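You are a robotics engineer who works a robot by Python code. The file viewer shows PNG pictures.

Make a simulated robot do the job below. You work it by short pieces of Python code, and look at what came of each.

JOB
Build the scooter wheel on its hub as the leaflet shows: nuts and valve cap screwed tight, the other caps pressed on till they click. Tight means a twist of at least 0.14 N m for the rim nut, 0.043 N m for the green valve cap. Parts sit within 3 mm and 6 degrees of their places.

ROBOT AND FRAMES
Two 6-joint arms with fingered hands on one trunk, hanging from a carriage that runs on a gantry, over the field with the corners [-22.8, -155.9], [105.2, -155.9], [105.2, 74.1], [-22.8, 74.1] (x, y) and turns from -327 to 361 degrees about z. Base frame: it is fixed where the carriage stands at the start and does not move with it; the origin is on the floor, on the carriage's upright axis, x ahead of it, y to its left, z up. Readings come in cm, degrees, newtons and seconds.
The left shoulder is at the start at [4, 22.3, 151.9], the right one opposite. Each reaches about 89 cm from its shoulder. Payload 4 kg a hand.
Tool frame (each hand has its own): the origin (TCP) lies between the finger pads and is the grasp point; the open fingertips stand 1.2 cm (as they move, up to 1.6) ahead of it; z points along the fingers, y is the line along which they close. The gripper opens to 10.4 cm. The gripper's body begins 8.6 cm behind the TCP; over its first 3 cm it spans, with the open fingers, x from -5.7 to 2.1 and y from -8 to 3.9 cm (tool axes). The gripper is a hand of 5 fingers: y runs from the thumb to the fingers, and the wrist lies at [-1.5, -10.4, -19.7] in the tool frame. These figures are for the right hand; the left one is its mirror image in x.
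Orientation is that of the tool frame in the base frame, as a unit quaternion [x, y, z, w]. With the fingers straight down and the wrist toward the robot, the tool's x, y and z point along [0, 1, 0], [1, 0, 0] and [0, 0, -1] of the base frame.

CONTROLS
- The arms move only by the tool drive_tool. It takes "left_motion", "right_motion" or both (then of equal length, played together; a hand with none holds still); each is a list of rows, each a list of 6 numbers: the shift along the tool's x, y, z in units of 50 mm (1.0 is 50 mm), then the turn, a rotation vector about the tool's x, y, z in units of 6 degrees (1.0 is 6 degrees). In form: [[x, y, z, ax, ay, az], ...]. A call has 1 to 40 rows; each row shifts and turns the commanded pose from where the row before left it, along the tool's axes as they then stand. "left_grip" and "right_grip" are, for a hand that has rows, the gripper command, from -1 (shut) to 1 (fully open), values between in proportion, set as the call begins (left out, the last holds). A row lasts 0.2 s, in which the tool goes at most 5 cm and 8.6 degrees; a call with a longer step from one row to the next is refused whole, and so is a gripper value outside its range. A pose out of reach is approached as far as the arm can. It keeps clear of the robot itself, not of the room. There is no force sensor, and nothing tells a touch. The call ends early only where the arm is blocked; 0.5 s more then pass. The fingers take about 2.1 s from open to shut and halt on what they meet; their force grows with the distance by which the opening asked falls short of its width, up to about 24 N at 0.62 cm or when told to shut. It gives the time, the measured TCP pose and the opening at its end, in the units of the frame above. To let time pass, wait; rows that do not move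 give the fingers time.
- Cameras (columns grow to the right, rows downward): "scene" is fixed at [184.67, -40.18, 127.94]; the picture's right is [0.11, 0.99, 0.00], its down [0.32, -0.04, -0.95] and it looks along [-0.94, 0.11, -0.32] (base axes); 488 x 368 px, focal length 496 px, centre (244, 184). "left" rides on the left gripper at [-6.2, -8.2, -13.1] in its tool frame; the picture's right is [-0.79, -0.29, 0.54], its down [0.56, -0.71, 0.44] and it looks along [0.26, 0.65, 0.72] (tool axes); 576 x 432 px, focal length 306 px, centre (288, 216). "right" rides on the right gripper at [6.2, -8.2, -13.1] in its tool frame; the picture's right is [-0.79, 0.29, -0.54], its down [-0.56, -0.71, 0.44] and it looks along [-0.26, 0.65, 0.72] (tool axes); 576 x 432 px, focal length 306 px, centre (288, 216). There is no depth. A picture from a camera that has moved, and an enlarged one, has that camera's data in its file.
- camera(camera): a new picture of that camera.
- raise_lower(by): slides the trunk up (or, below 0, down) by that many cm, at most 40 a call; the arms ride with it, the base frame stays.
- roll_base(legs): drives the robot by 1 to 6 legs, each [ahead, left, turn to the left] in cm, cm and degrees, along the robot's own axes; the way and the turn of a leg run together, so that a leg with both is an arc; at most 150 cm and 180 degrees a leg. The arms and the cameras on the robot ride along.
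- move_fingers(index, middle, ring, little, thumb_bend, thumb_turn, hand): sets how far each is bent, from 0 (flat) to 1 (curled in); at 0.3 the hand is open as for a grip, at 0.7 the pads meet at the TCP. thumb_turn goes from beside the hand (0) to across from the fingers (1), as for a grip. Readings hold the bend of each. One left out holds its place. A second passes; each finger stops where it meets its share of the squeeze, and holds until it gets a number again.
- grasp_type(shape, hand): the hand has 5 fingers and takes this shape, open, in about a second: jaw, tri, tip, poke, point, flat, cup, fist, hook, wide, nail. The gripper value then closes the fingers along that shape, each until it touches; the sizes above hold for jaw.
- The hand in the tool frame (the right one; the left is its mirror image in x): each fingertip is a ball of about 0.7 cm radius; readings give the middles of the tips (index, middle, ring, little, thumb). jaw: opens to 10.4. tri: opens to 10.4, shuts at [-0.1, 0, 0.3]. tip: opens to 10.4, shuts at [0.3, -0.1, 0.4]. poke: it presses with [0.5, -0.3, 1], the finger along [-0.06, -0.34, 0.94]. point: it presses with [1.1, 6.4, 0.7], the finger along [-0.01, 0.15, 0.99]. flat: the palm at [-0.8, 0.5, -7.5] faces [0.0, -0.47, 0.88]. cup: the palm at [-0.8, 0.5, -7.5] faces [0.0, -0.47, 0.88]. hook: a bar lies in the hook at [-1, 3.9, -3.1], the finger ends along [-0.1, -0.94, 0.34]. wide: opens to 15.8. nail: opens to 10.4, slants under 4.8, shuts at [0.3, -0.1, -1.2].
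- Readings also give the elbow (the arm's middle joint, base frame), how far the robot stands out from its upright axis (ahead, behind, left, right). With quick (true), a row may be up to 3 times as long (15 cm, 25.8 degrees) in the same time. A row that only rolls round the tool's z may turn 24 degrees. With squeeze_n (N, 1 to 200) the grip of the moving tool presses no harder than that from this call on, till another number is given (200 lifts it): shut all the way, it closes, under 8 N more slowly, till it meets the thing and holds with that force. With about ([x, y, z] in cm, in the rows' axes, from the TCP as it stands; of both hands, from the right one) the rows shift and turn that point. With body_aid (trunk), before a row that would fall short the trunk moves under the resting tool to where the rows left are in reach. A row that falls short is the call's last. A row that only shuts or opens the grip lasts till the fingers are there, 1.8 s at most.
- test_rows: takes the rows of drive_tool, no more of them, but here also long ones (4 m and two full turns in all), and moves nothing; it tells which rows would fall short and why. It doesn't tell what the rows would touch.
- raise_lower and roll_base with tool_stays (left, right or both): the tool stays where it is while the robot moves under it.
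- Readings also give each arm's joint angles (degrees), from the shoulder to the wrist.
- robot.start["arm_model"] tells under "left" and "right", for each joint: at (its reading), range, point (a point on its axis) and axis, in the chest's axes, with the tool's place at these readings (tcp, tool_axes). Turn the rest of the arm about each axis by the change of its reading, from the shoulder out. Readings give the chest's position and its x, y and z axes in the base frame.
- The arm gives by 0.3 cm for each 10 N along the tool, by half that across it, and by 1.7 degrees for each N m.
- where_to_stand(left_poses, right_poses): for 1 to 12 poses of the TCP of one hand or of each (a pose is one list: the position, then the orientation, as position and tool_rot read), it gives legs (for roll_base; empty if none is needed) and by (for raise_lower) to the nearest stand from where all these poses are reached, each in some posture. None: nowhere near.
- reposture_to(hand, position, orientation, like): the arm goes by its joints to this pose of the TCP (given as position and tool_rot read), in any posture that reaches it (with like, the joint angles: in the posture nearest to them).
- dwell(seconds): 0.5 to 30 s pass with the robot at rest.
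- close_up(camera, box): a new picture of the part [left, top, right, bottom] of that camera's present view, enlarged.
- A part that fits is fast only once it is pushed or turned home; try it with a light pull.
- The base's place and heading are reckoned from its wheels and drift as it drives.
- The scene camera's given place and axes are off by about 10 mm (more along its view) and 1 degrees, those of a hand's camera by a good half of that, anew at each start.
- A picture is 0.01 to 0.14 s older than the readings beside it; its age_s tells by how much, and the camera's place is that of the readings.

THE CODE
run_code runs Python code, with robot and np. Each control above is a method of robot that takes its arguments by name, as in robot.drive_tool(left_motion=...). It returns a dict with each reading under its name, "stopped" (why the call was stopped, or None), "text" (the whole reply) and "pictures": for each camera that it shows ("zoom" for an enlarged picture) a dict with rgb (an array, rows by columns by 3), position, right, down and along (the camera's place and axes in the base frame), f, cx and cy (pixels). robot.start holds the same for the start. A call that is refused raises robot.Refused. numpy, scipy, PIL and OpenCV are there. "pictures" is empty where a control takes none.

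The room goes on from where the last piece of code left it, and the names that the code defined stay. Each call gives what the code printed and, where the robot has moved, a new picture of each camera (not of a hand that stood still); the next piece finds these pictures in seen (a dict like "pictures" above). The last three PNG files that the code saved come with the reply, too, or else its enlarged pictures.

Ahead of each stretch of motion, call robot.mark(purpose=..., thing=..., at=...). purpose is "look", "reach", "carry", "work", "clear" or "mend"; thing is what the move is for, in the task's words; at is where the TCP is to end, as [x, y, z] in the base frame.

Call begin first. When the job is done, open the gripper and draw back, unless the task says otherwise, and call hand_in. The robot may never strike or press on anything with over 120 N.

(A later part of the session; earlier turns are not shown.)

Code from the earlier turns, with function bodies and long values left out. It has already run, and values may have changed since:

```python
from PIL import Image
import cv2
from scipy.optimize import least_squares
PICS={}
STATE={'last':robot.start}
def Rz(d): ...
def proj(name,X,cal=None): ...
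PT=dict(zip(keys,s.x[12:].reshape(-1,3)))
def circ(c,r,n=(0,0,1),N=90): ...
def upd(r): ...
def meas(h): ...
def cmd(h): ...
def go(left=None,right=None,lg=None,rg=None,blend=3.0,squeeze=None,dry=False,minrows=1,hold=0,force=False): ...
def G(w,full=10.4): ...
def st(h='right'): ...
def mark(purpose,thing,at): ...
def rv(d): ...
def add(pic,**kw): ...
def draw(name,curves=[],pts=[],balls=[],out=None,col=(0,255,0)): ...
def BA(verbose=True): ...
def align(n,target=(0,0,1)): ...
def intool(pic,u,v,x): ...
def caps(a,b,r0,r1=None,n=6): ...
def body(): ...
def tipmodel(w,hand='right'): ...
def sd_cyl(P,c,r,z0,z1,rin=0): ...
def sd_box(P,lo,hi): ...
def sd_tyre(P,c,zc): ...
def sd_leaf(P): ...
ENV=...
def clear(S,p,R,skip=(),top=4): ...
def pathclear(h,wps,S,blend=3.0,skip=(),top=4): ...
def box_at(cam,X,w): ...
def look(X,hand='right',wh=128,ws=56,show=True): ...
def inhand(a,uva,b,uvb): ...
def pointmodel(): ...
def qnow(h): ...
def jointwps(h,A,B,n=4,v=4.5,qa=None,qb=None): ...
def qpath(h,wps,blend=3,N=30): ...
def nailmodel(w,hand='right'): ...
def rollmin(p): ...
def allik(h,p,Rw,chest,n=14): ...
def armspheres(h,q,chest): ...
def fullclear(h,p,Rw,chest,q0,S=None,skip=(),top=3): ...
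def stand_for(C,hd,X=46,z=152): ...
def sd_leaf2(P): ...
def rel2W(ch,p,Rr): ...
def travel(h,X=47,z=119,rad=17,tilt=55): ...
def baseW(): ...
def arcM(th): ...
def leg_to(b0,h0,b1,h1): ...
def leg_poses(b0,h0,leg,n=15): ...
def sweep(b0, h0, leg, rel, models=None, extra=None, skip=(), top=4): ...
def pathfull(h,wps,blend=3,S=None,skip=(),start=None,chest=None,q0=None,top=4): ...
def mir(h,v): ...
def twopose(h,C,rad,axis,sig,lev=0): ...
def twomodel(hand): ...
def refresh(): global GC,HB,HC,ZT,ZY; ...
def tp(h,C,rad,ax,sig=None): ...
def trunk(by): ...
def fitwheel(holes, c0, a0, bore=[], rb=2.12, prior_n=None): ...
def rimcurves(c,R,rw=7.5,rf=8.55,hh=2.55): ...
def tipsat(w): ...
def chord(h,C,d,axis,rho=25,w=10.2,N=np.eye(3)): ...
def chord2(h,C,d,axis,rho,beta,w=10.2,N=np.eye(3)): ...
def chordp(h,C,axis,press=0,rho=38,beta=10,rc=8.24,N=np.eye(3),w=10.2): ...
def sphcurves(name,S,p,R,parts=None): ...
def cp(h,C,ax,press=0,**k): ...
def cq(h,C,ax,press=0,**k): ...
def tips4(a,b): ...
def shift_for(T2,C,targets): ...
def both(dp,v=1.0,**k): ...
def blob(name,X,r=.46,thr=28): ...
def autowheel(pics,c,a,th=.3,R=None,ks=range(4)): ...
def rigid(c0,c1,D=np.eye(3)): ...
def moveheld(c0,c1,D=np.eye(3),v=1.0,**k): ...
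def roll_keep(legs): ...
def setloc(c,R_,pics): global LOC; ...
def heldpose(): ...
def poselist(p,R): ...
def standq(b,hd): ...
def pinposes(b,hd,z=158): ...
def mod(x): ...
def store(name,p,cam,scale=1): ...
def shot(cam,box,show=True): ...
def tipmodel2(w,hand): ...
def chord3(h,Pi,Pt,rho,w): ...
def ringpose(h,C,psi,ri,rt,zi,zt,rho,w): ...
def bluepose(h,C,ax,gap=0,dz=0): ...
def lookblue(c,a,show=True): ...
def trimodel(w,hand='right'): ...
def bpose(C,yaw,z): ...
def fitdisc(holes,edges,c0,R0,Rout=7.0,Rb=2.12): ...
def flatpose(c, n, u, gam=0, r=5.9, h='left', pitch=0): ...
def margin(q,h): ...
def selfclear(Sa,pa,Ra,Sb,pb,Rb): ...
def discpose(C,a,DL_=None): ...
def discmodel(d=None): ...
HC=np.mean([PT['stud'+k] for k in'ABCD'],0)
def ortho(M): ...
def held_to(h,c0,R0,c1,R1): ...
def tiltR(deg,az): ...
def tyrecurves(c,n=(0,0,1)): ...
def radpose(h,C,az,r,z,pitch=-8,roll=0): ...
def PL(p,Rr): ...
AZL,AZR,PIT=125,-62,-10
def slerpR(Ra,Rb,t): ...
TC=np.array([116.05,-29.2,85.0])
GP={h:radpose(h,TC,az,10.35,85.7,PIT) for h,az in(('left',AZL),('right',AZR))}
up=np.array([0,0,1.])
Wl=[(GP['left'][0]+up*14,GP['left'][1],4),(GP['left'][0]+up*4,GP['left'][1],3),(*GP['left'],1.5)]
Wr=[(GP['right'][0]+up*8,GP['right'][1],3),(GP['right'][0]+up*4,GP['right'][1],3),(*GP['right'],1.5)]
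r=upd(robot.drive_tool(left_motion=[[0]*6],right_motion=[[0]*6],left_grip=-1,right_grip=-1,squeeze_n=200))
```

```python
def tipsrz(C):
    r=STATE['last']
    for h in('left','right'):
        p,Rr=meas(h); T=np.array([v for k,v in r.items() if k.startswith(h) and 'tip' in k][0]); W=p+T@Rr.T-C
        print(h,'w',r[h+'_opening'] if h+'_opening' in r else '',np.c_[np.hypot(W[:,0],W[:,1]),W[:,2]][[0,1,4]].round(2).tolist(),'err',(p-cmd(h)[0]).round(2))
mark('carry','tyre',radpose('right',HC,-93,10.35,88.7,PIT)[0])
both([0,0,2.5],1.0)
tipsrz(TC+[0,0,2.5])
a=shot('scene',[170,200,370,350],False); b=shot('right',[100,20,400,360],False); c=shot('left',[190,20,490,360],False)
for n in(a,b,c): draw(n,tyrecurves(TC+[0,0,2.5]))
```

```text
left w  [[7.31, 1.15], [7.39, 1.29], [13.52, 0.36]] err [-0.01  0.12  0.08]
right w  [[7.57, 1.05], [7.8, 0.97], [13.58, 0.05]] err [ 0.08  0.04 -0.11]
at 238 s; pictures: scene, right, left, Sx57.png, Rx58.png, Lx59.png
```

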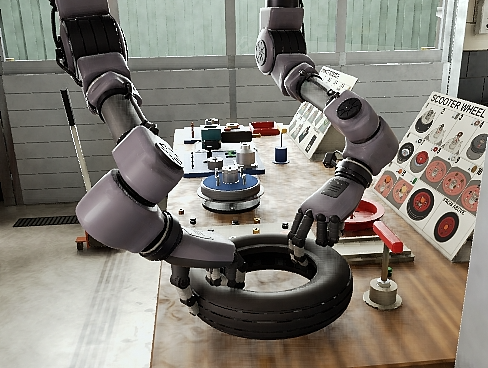

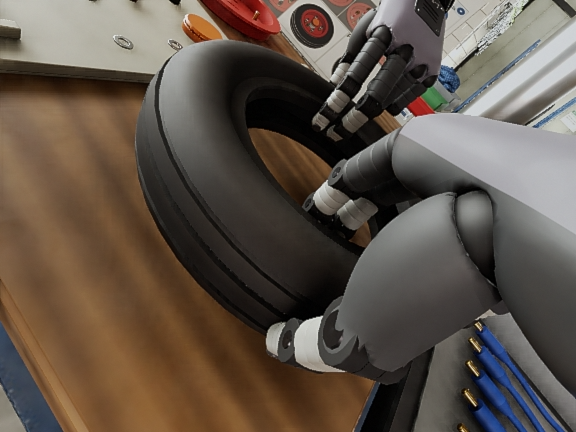

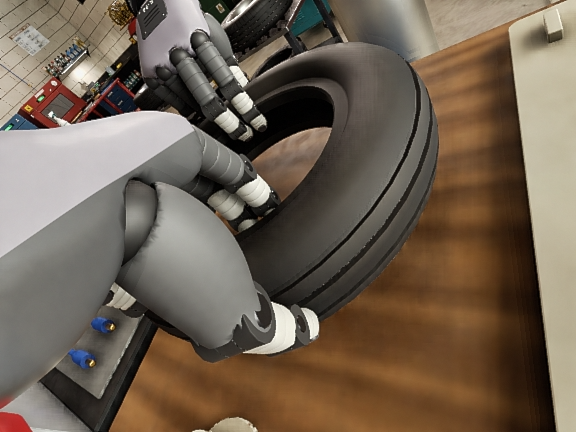

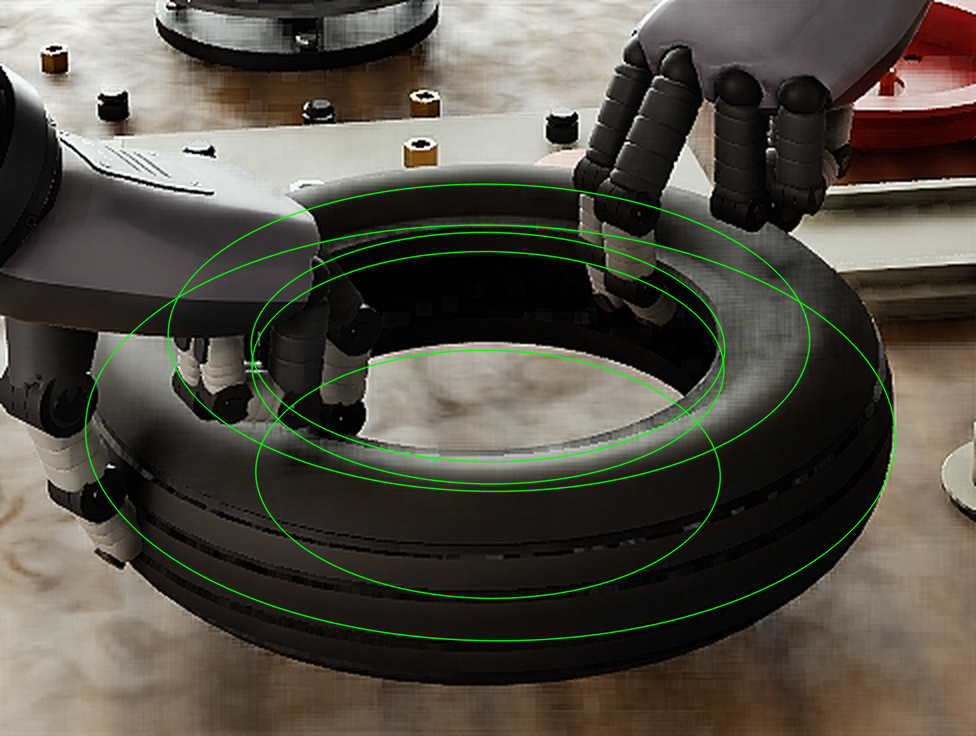

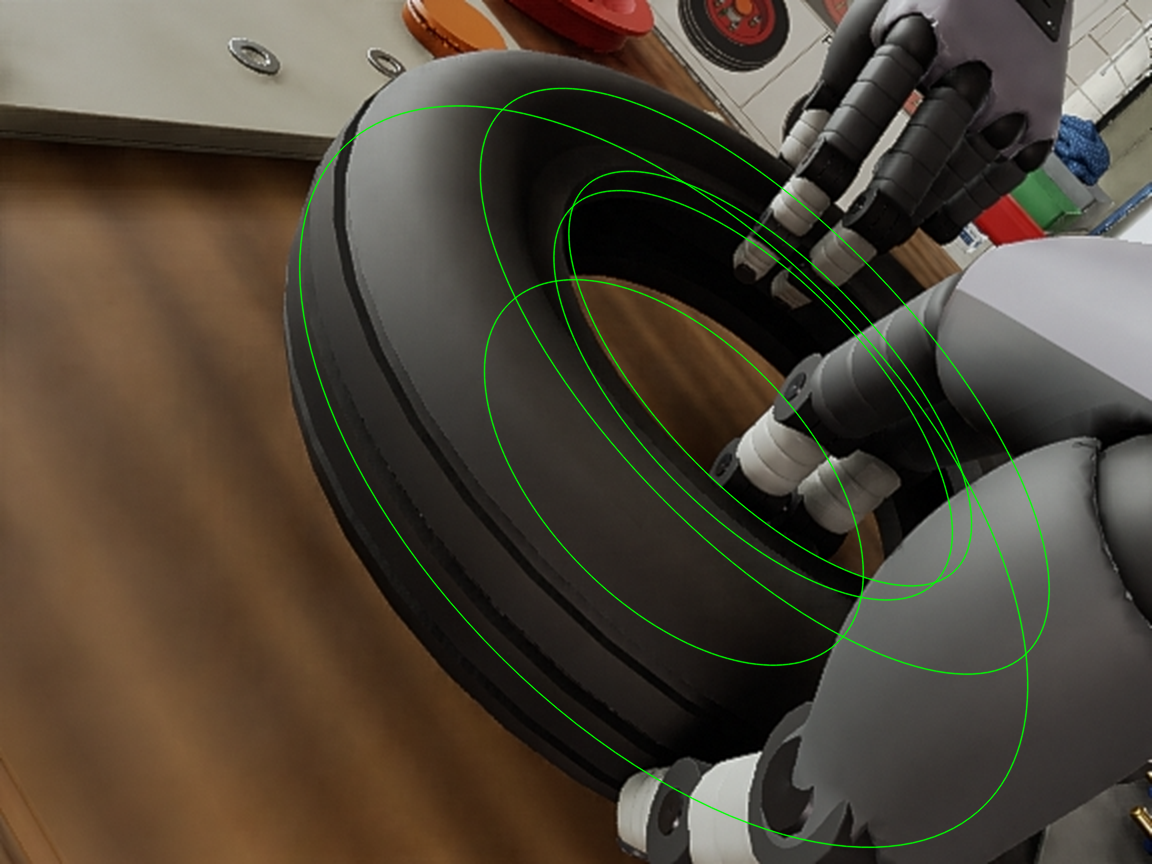

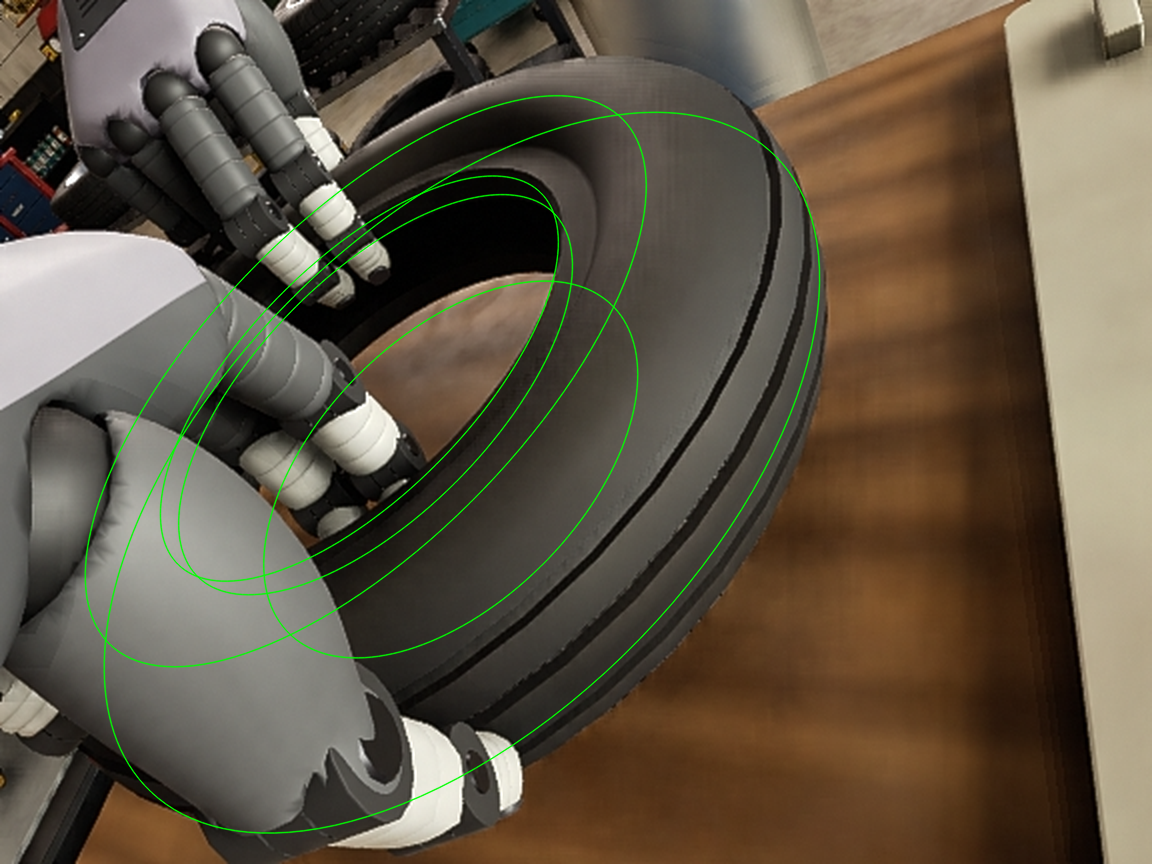

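```python
cT=TC+[0,0,2.5]
b0,h0=baseW(); C0=Rz(h0); c1=TC+[0,0,11.3]
relc=C0.T@(c1-b0); hH=h0-32; bH=np.r_[HC[:2]-(Rz(hH)@relc)[:2],b0[2]]; leg=leg_to(b0,h0,bH,hH); print(relc,bH,hH,leg)
Wp=rigid(cT,c1); rel={}
for h in Wp:
    Q=pathfull(h,[(*Wp[h],2.5)],S=trimodel(4.3,h),skip=('tyre',)); rel[h]=(C0.T@(Wp[h][0]-b0),C0.T@Wp[h][1],Q[-1])
ring=np.array([np.r_[relc+10.2*Rz(a)[:,0],3.0] for a in range(0,360,15)])
sw=sweep(b0,h0,leg,rel,{h:trimodel(4.3,h) for h in rel},{'tyre':ring},skip=('tyre',),top=6); print(sw)
print([p[0][:2].round(0).tolist() for p in leg_poses(b0,h0,leg,6)])
if sw[0][0]>1.2:
    moveheld(cT,c1,v=2.5); tipsrz(c1)
    r=roll_keep([leg]); print(baseW())
    b1,h1=baseW(); cT=b1+Rz(h1)@relc; print(cT); tipsrz(cT)
```

```text
[ 38.18   2.46 -58.55] [ 28.41 -23.05 154.85] -16.16038889259623 [-52.31, 19.04, -32.0]
left rows 5 ikerr 0 qmin [-11.  -2.  85.  43. -79. -86.] qmax [ -7.  -1. 105.  47. -68. -74.] [(4.23, 'wrist', 'wrench'), (4.49, 'palm', 'wrench'), (5.1, 'thumb', 'table'), (5.27, 'thumb', 'wrench')]
right rows 5 ikerr 0 qmin [  11.   -8.   53.   39.  -99. -109.] qmax [ 18.  -6.  80.  41. -83. -97.] [(5.1, 'thumb', 'table'), (6.06, 'index', 'table'), (6.06, 'middle', 'table')]
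[(1.55, '', 'tyre', 'post'), (2.63, '', 'tyre', 'studs'), (5.2, '', 'tyre', 'wrench'), (5.22, '', 'tyre', 'blue'), (5.84, '', 'tyre', 'grey'), (6.67, 'left', 'index', 'studs')]
[[80.0, -42.0], [69.0, -41.0], [58.0, -38.0], [48.0, -34.0], [38.0, -29.0], [28.0, -23.0]]
left w  [[7.23, 1.22], [7.32, 1.35], [13.44, 0.41]] err [0.1  0.1  0.14]
right w  [[7.68, 1.24], [7.89, 1.16], [13.63, 0.28]] err [ 0.06 -0.09  0.09]
base [27.65, -23.3, -15.6] chest [27.66, -23.5, 154.81]
(array([ 27.89, -23.3 , 154.81]), np.float64(-15.589209477465895))
[ 65.32 -31.2   96.26]
left w  [[7.15, 1.23], [7.23, 1.36], [13.35, 0.44]] err [ 0.08 -0.02  0.13]
right w  [[7.66, 1.2], [7.88, 1.11], [13.61, 0.24]] err [ 0.07 -0.06  0.01]
at 243 s; pictures: scene, right, left
```

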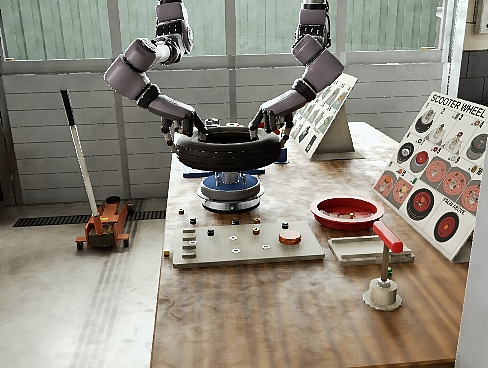

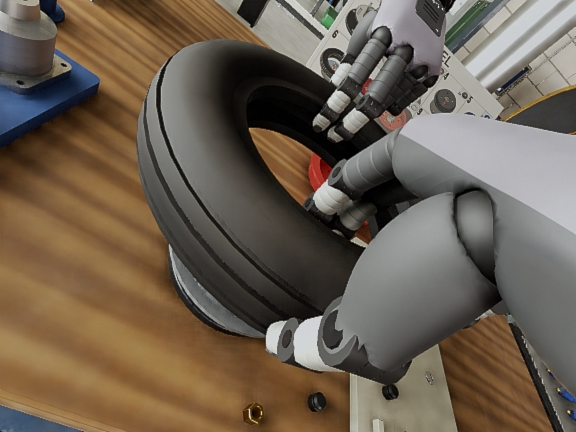

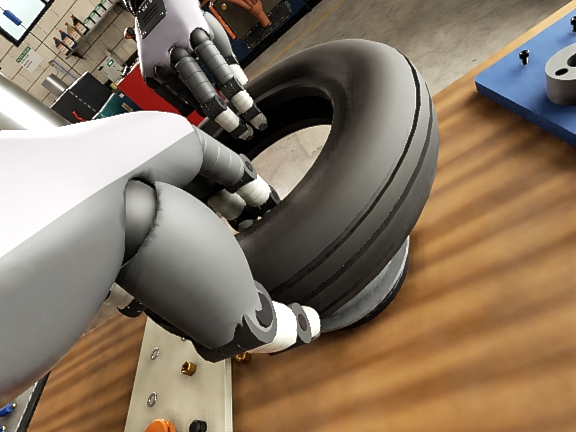

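```python
a=shot('right',[220,330,450,432],False); b=shot('left',[110,320,270,432],False); c=shot('scene',[160,110,300,215],False)
ks=['nut1','nut2','nut3','cap2','cap3','cap4','cap1t','oranget','washer2','washer3','washer4','w1t','rib1','rib2','bolt1','bolt2','bolt3']
for n in(a,b): 
    draw(n,pts=[PT[k] for k in ks]); print(n,{k:proj(n,PT[k]).round().tolist() for k in ks if 0<proj(n,PT[k])[0]<1152 and 0<proj(n,PT[k])[1]<864})
draw(c,tyrecurves(cT)[:1]+[circ(np.r_[HC[:2],85.63],8.55,(0,0,1),181)]); print(c)
```

```text
Rx60 {'nut1': [177.0, 761.0], 'nut2': [608.0, 120.0], 'nut3': [848.0, 273.0], 'cap2': [629.0, 303.0], 'cap3': [503.0, 699.0], 'cap4': [869.0, 650.0], 'cap1t': [778.0, 38.0], 'oranget': [926.0, 140.0], 'washer3': [984.0, 352.0], 'washer4': [1049.0, 586.0], 'w1t': [888.0, 501.0], 'rib1': [808.0, 804.0], 'bolt1': [23.0, 270.0]}
Lx61 {'nut2': [945.0, 298.0], 'nut3': [544.0, 394.0], 'cap2': [895.0, 17.0], 'cap1t': [604.0, 829.0], 'washer3': [302.0, 626.0], 'washer4': [321.0, 295.0], 'w1t': [542.0, 161.0]}
Sx62
at 243 s; pictures: Rx60.png, Lx61.png, Sx62.png
```

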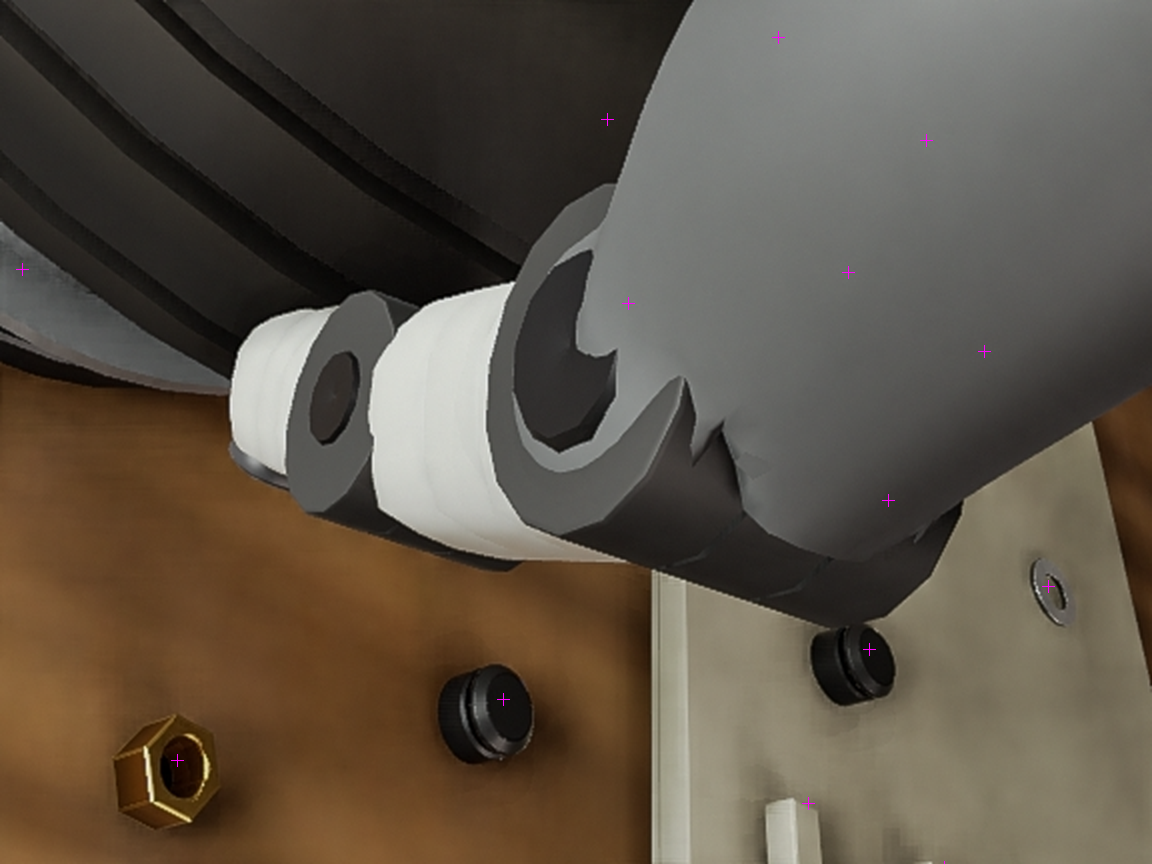

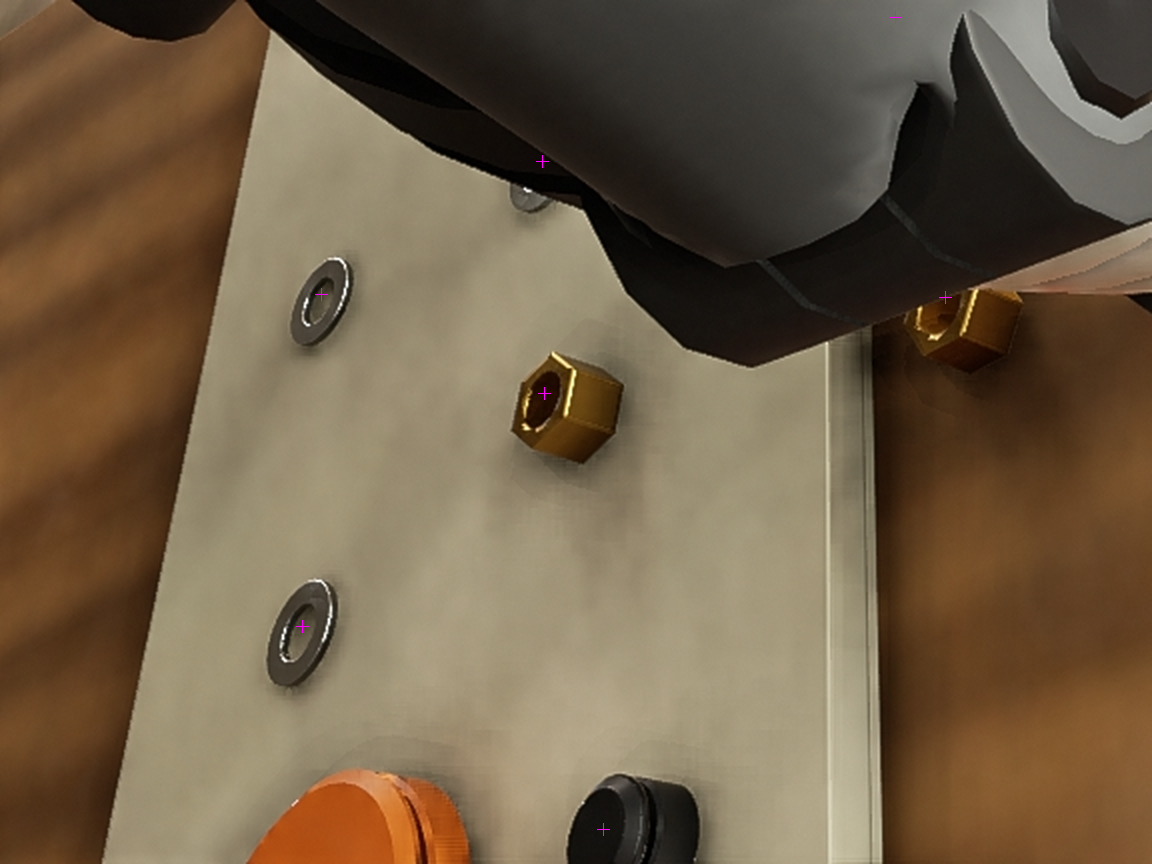

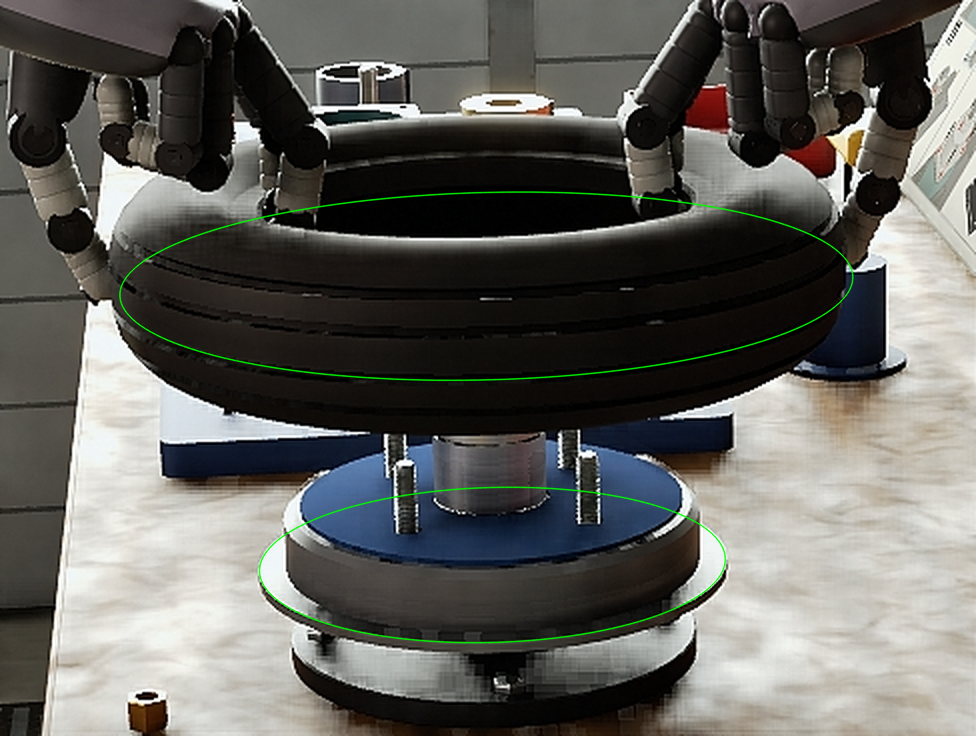

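```python
add('Rx60',nut1=(184,767),cap3=(504,709),cap4=(871,660),washer4=(1052,592)); add('Lx61',nut3=(542,400),washer3=(302,633),washer4=(321,301),cap1t=(597,836))
BA()
def bright(name,g=.55,curves=[],pts=[]):
    p=PICS[name]; s=p['scale']; im=np.array(Image.fromarray(p['rgb']).resize((p['rgb'].shape[1]*s,p['rgb'].shape[0]*s),Image.LANCZOS))
    im=(255*(im/255.)**g).astype(np.uint8)
    for C in curves:
        uv=proj(name,np.array(C))-.5; cv2.polylines(im,[np.int32(np.clip(uv,-3000,3000)*16)],False,(0,255,0),1,cv2.LINE_AA,4)
    for u,v in pts: cv2.circle(im,(int(u),int(v)),2,(255,0,255),-1)
    Image.fromarray(im).save(name+'.png')
TR=shot('right',[100,20,400,360],False); TL=shot('left',[190,20,490,360],False)
bright(TR); bright(TL); bright('Rx50'); print(TR,TL)
```

```text
tip b2 [-0.05, -2.72, 0.27] [ 0.12 -0.1 ]
  tip p1 [ 3.5   9.7  -2.38] [-0.01 -0.11]
rms 0.5572143954527922
scene [ 0.05  0.34 -0.67 -0.22 -0.49  0.89] +- [0.28 0.11 0.19 0.05 0.11 0.06]
right [-0.7   0.2   0.3   0.   -0.04  0.03] +- [0.03 0.03 0.04 0.05 0.05 0.06]
left [ 0.09  0.52 -0.24  0.31  0.47  0.17] +- [0.05 0.05 0.05 0.08 0.08 0.08]
stand 11 [0.24 0.08 0.   0.  ] +- [0.15 0.16 0.02 0.17]
stand 12 [0.04 0.07 0.01 0.07] +- [0.11 0.13 0.02 0.14]
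('left', 229.1) [-0.01  0.02 -0.    0.04  0.04  0.  ]
('right', 229.1) [ 0.01 -0.02  0.01  0.07  0.03 -0.02]
('left', 242.6) [-0.01 -0.02  0.01 -0.07 -0.05 -0.03]
('right', 242.6) [ 0.01  0.02  0.03  0.03 -0.03  0.01]
Rx63 Lx64
at 243 s; pictures: Rx63.png, Lx64.png, Rx50.png
```

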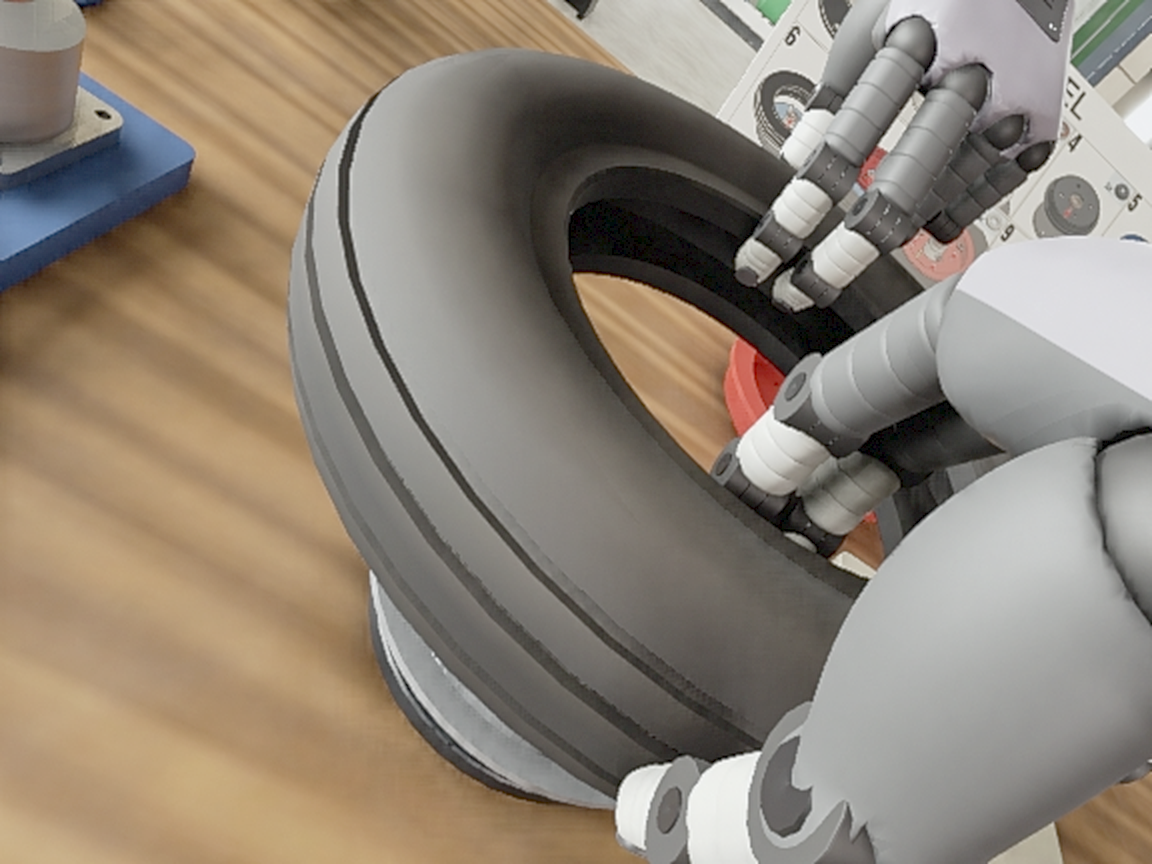

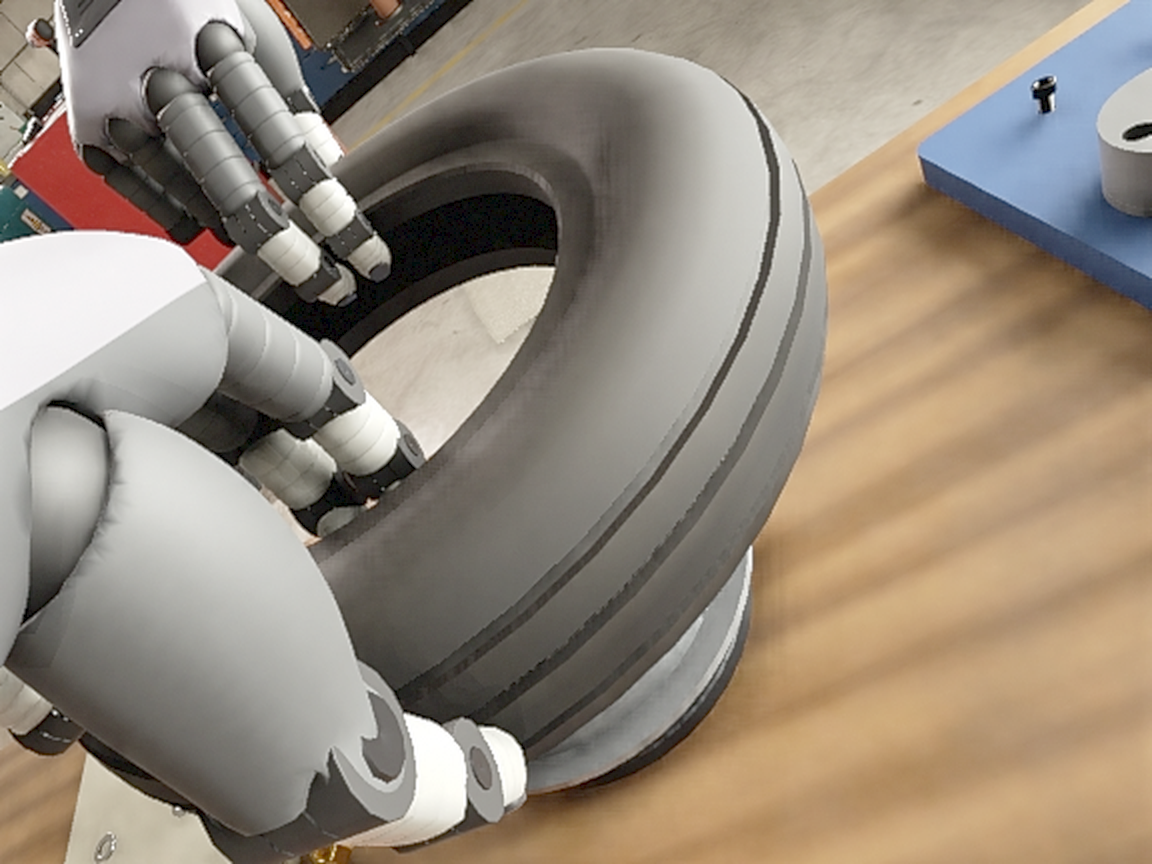

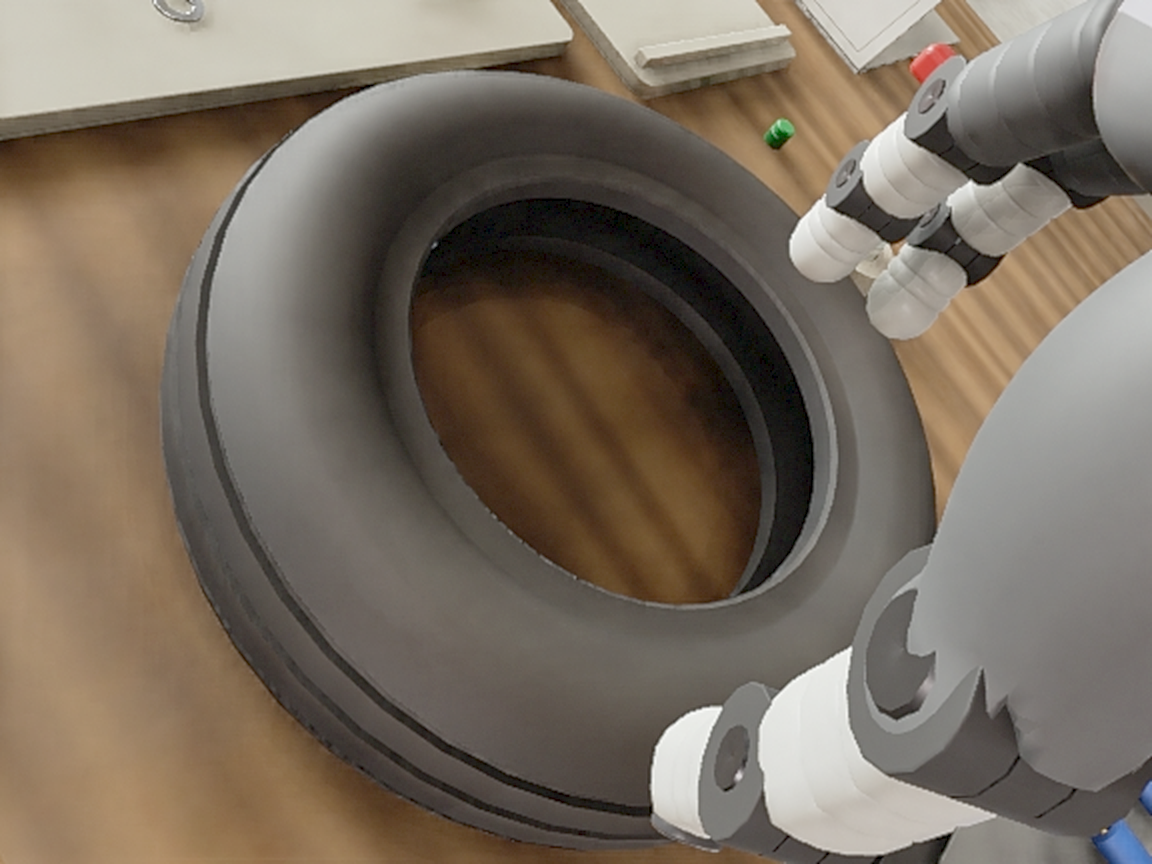

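```python
TOB={'now':[('Rx63','G',[(358,120),(343,200),(351,260),(380,345),(415,415),(470,492),(535,570),(600,632),(660,680),(720,722)]),
('Rx63','BT',[(573,275),(592,330),(640,402),(690,458),(760,518),(830,563),(610,168),(660,172),(720,193)]),
('Rx63','BL',[(590,205),(640,198),(700,218)]),('Rx63','LB',[(590,272),(650,287),(700,310),(740,337)]),
('Lx64','G',[(760,120),(775,190),(765,265),(735,350),(695,420),(640,495),(580,560),(520,617),(440,675)]),
('Lx64','BT',[(555,270),(535,325),(490,393),(440,448),(380,502),(330,535),(500,163),(450,165),(400,180)]),
('Lx64','BL',[(520,196),(470,199),(420,218)]),('Lx64','LB',[(540,266),(480,276),(420,305),(370,341)]),
('Sx62','G',[(310,295),(495,299),(627,289)])],
'rest':[('Rx50','G',[(225,225),(203,320),(207,410),(235,505),(290,600),(355,680),(430,742),(520,785),(600,803)]),
('Rx50','BT',[(411,350),(445,450),(500,520),(575,578),(650,603),(720,602),(560,181),(660,202),(750,265),(810,350),(834,450)]),
('Rx50','BL',[(480,213),(560,198),(660,222),(740,285),(800,375),(813,470),(795,545)])]}
def curve_res(nm,C3,pts):
    C=proj(nm,C3); r=[]
    for q in pts:
        i=min(np.argmin(((C-q)**2).sum(1)),len(C)-2); t=C[i+1]-C[i]; t/=np.linalg.norm(t); d=np.array(q)-C[i]; r.append(t[0]*d[1]-t[1]*d[0])
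    return r
def nvec(a,b): n=np.array([np.tan(np.radians(a)),np.tan(np.radians(b)),1]); return n/np.linalg.norm(n)
def tm(x): return {'G':(x[7],x[8]),'BT':(x[9],x[10]),'BL':(x[9],x[11]),'LB':(x[9],-x[10])}
def rsT(x):
    r=[];M=tm(x)
    for k,(c,n) in{'now':(x[:3],nvec(*x[3:5])),'rest':(np.r_[x[5:7],85.0],nvec(0,0))}.items():
        for nm,f,pts in TOB[k]: r+=curve_res(nm,circ(c+M[f][1]*n,M[f][0],n,721),pts)
    return np.array(r)
s=least_squares(rsT,[*cT,0,0,116.05,-29.2,12.8,1.4,7.65,2.35,1.6],loss='soft_l1',f_scale=2); x=s.x
print(x.round(2),np.sqrt(np.mean(s.fun**2)),np.sqrt(np.diag(np.linalg.inv(s.jac.T@s.jac))).round(3)*2); print(s.fun.round(0))
TM=tm(x); n=nvec(*x[3:5])
for nm in('Rx63','Lx64','Sx62'): bright(nm,curves=[circ(x[:3]+dz*n,r,n,181) for r,dz in TM.values()])
```

```text
[ 65.18 -31.49  96.82  -0.85   0.12 115.95 -29.04  12.95   1.92   7.89   2.25   1.06] 2.8290417860163135 [0.04 0.02 0.02 0.19 0.11 0.03 0.04 0.04 0.04 0.03 0.02 0.05]
[-1. -1.  0.  1.  3. -0. -0. -2. -4. -5.  1.  4.  2.  1. -2. -3.  1. -2. -2. -4.  1.  0.  2. -0.  1.  0. -1. -1.  0.  2.  1. -1. -3. -3. -7.  2.  4.  2. -0.
  0. -1. -0.  4.  8. -2. -2. -3.  0.  1.  0.  0.  3.  2.  2.  1. -0.  1.  2.  1.  4.  7.  4. -1. -2. -2. -3. -0. -1. -2. -3.  2.  4.  4.  1. -2.  1.  7.  7.
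  7.  0. -1.]
at 243 s; pictures: Rx63.png, Lx64.png, Sx62.png
```

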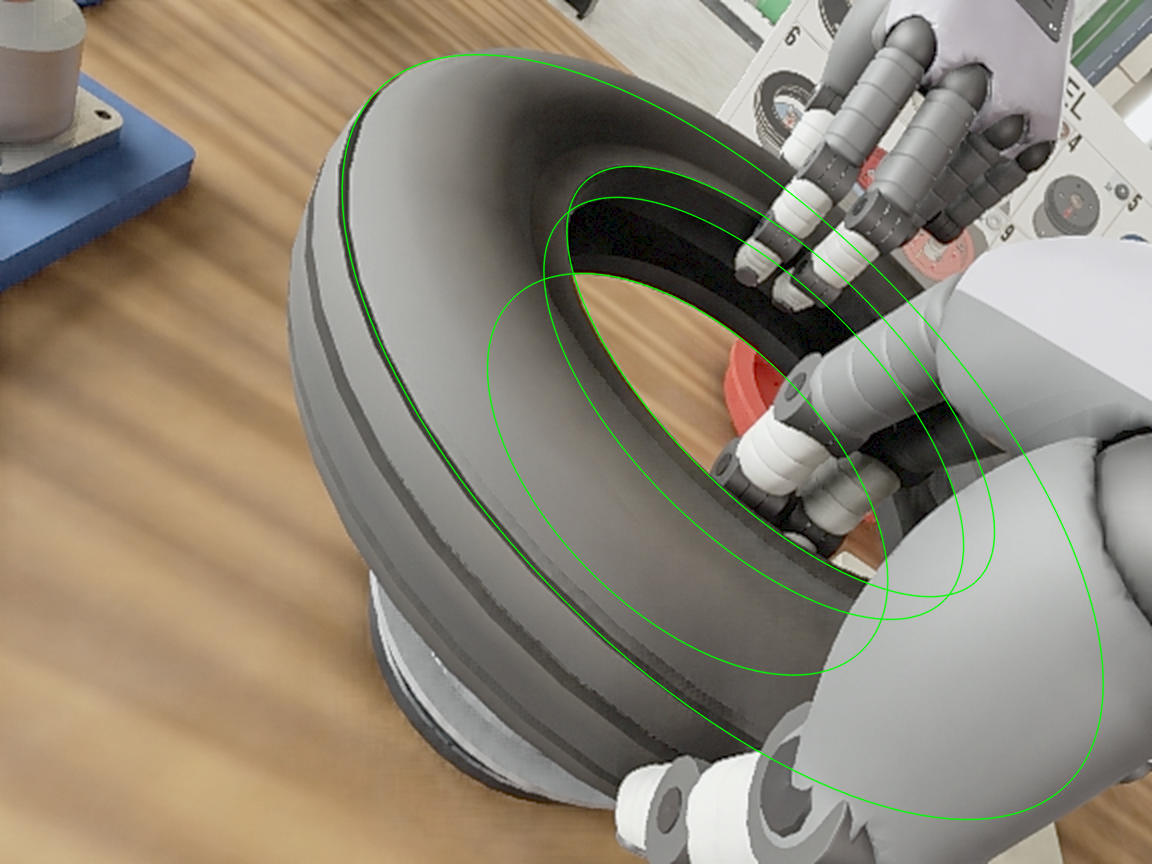

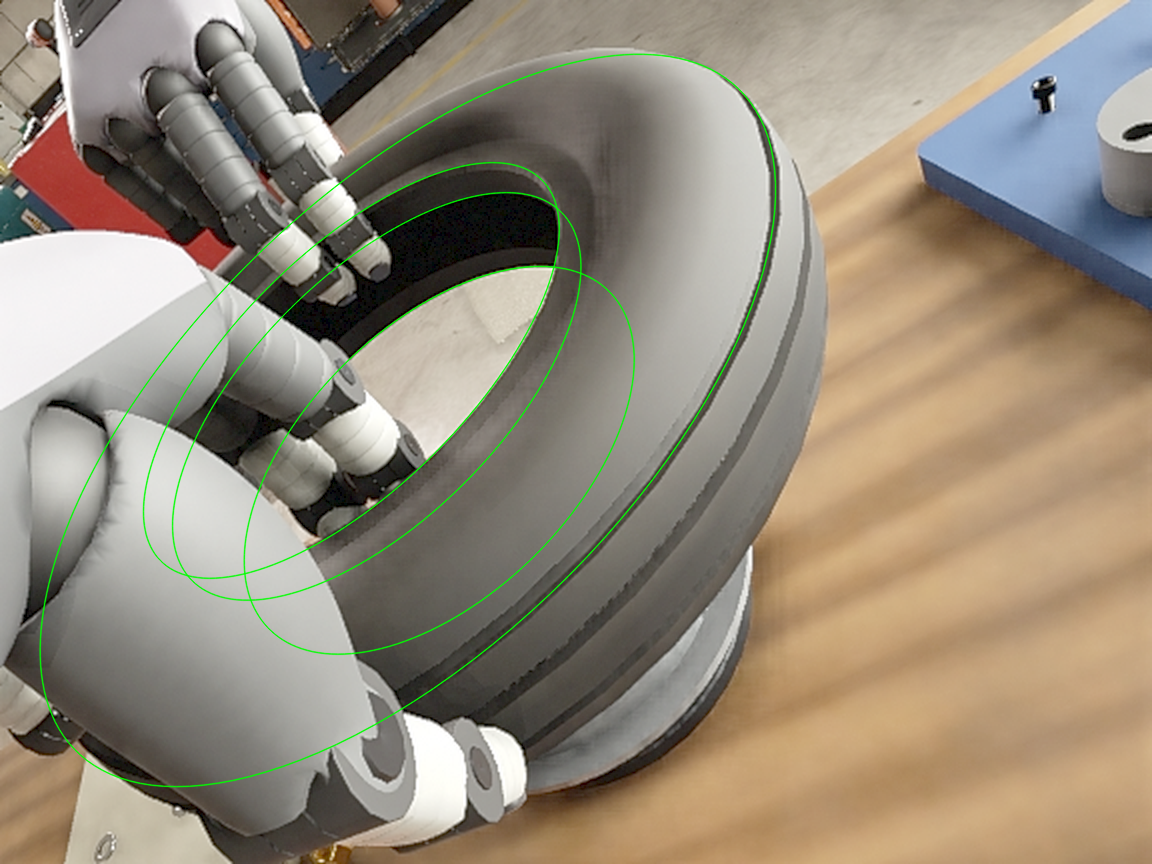

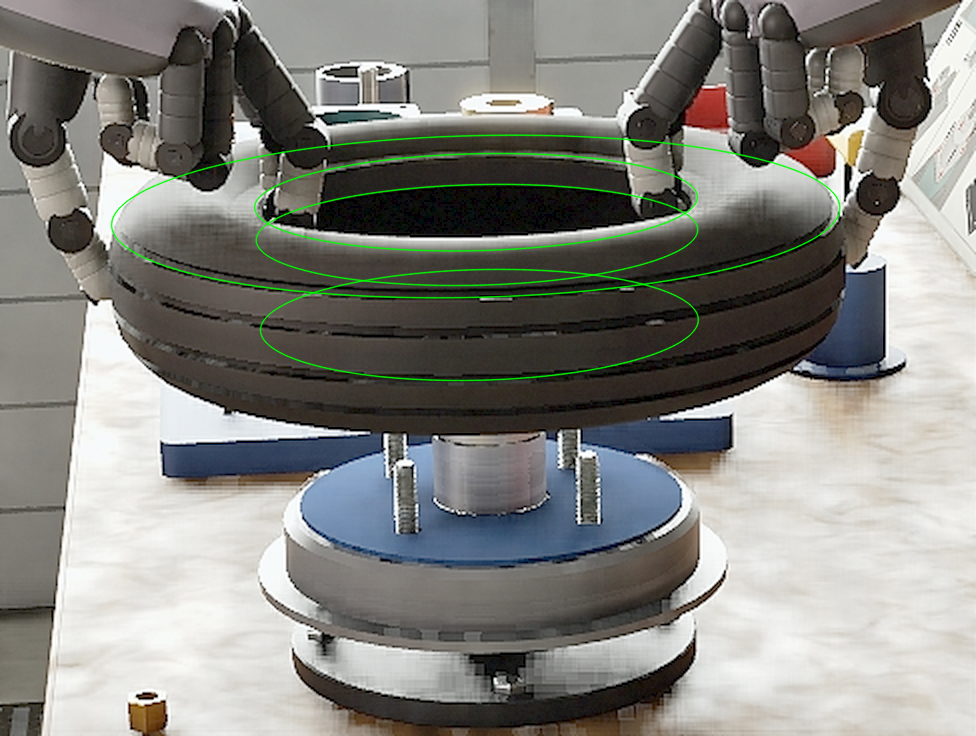

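```python
def rsT(x):
    r=[];M=tm(x)
    for k,(c,n) in{'now':(x[:3],nvec(*x[3:5])),'rest':(np.r_[x[5:7],x[12]],nvec(0,0))}.items():
        for nm,f,pts in TOB[k]: r+=curve_res(nm,circ(c+M[f][1]*n,M[f][0],n,721),pts)
    return np.array(r)
TOB['rest'].append(('Lx51','BT',[(740,358),(840,384),(930,371),(1010,318),(682,262)]))
s=least_squares(rsT,[*x[:12],85.4],loss='soft_l1',f_scale=2); x=s.x
print(x.round(2),np.sqrt(np.mean(s.fun**2)),np.sqrt(np.diag(np.linalg.inv(s.jac.T@s.jac))).round(3)*2); print(s.fun.round(0))
TM=tm(x); n=nvec(*x[3:5]); tipsrz(x[:3]); print(HC)
bright('Lx51',curves=[circ(np.r_[x[5:7],x[12]+dz],r,(0,0,1),181) for r,dz in TM.values()])
for nm in('Sx48','Sx62'): bright(nm,curves=[circ((x[:3]+dz*n) if nm=='Sx62' else np.r_[x[5:7],x[12]+dz],r,n if nm=='Sx62' else (0,0,1),181) for r,dz in TM.values()])
```

```text
[ 65.03 -31.49  96.82  -0.77   0.09 116.   -29.37  12.79   1.82   7.78   2.21   1.03  85.45] 2.4162630596403774 [0.03 0.02 0.02 0.15 0.11 0.03 0.04 0.03 0.04 0.02 0.02 0.05 0.06]
[ 0. -1. -0.  1.  2. -0.  1. -1. -2. -2. -1.  2.  1.  0. -1. -1.  1. -1. -0. -4.  2.  1.  0. -1.  0.  0.  0. -1. -0.  2.  1. -0. -2. -2. -5.  0.  2.  1. -0.
  1.  0.  0.  5. 10. -3. -1. -1. -1.  0.  0.  0.  1.  1.  1. -0. -1.  0.  1.  0.  4.  6.  3. -1. -1. -1. -1.  1. -0. -1. -4.  0.  2.  2. -0. -4. -1.  6.  5.
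  6. -1. -1. -1.  0.  4.  5. -2.]
left w  [[7.46, 0.68], [7.56, 0.81], [13.66, -0.11]] err [ 0.08 -0.02  0.13]
right w  [[7.33, 0.65], [7.57, 0.56], [13.29, -0.31]] err [ 0.07 -0.06  0.01]
[ 65.77 -31.32  90.57]
at 243 s; pictures: Lx51.png, Sx48.png, Sx62.png
```

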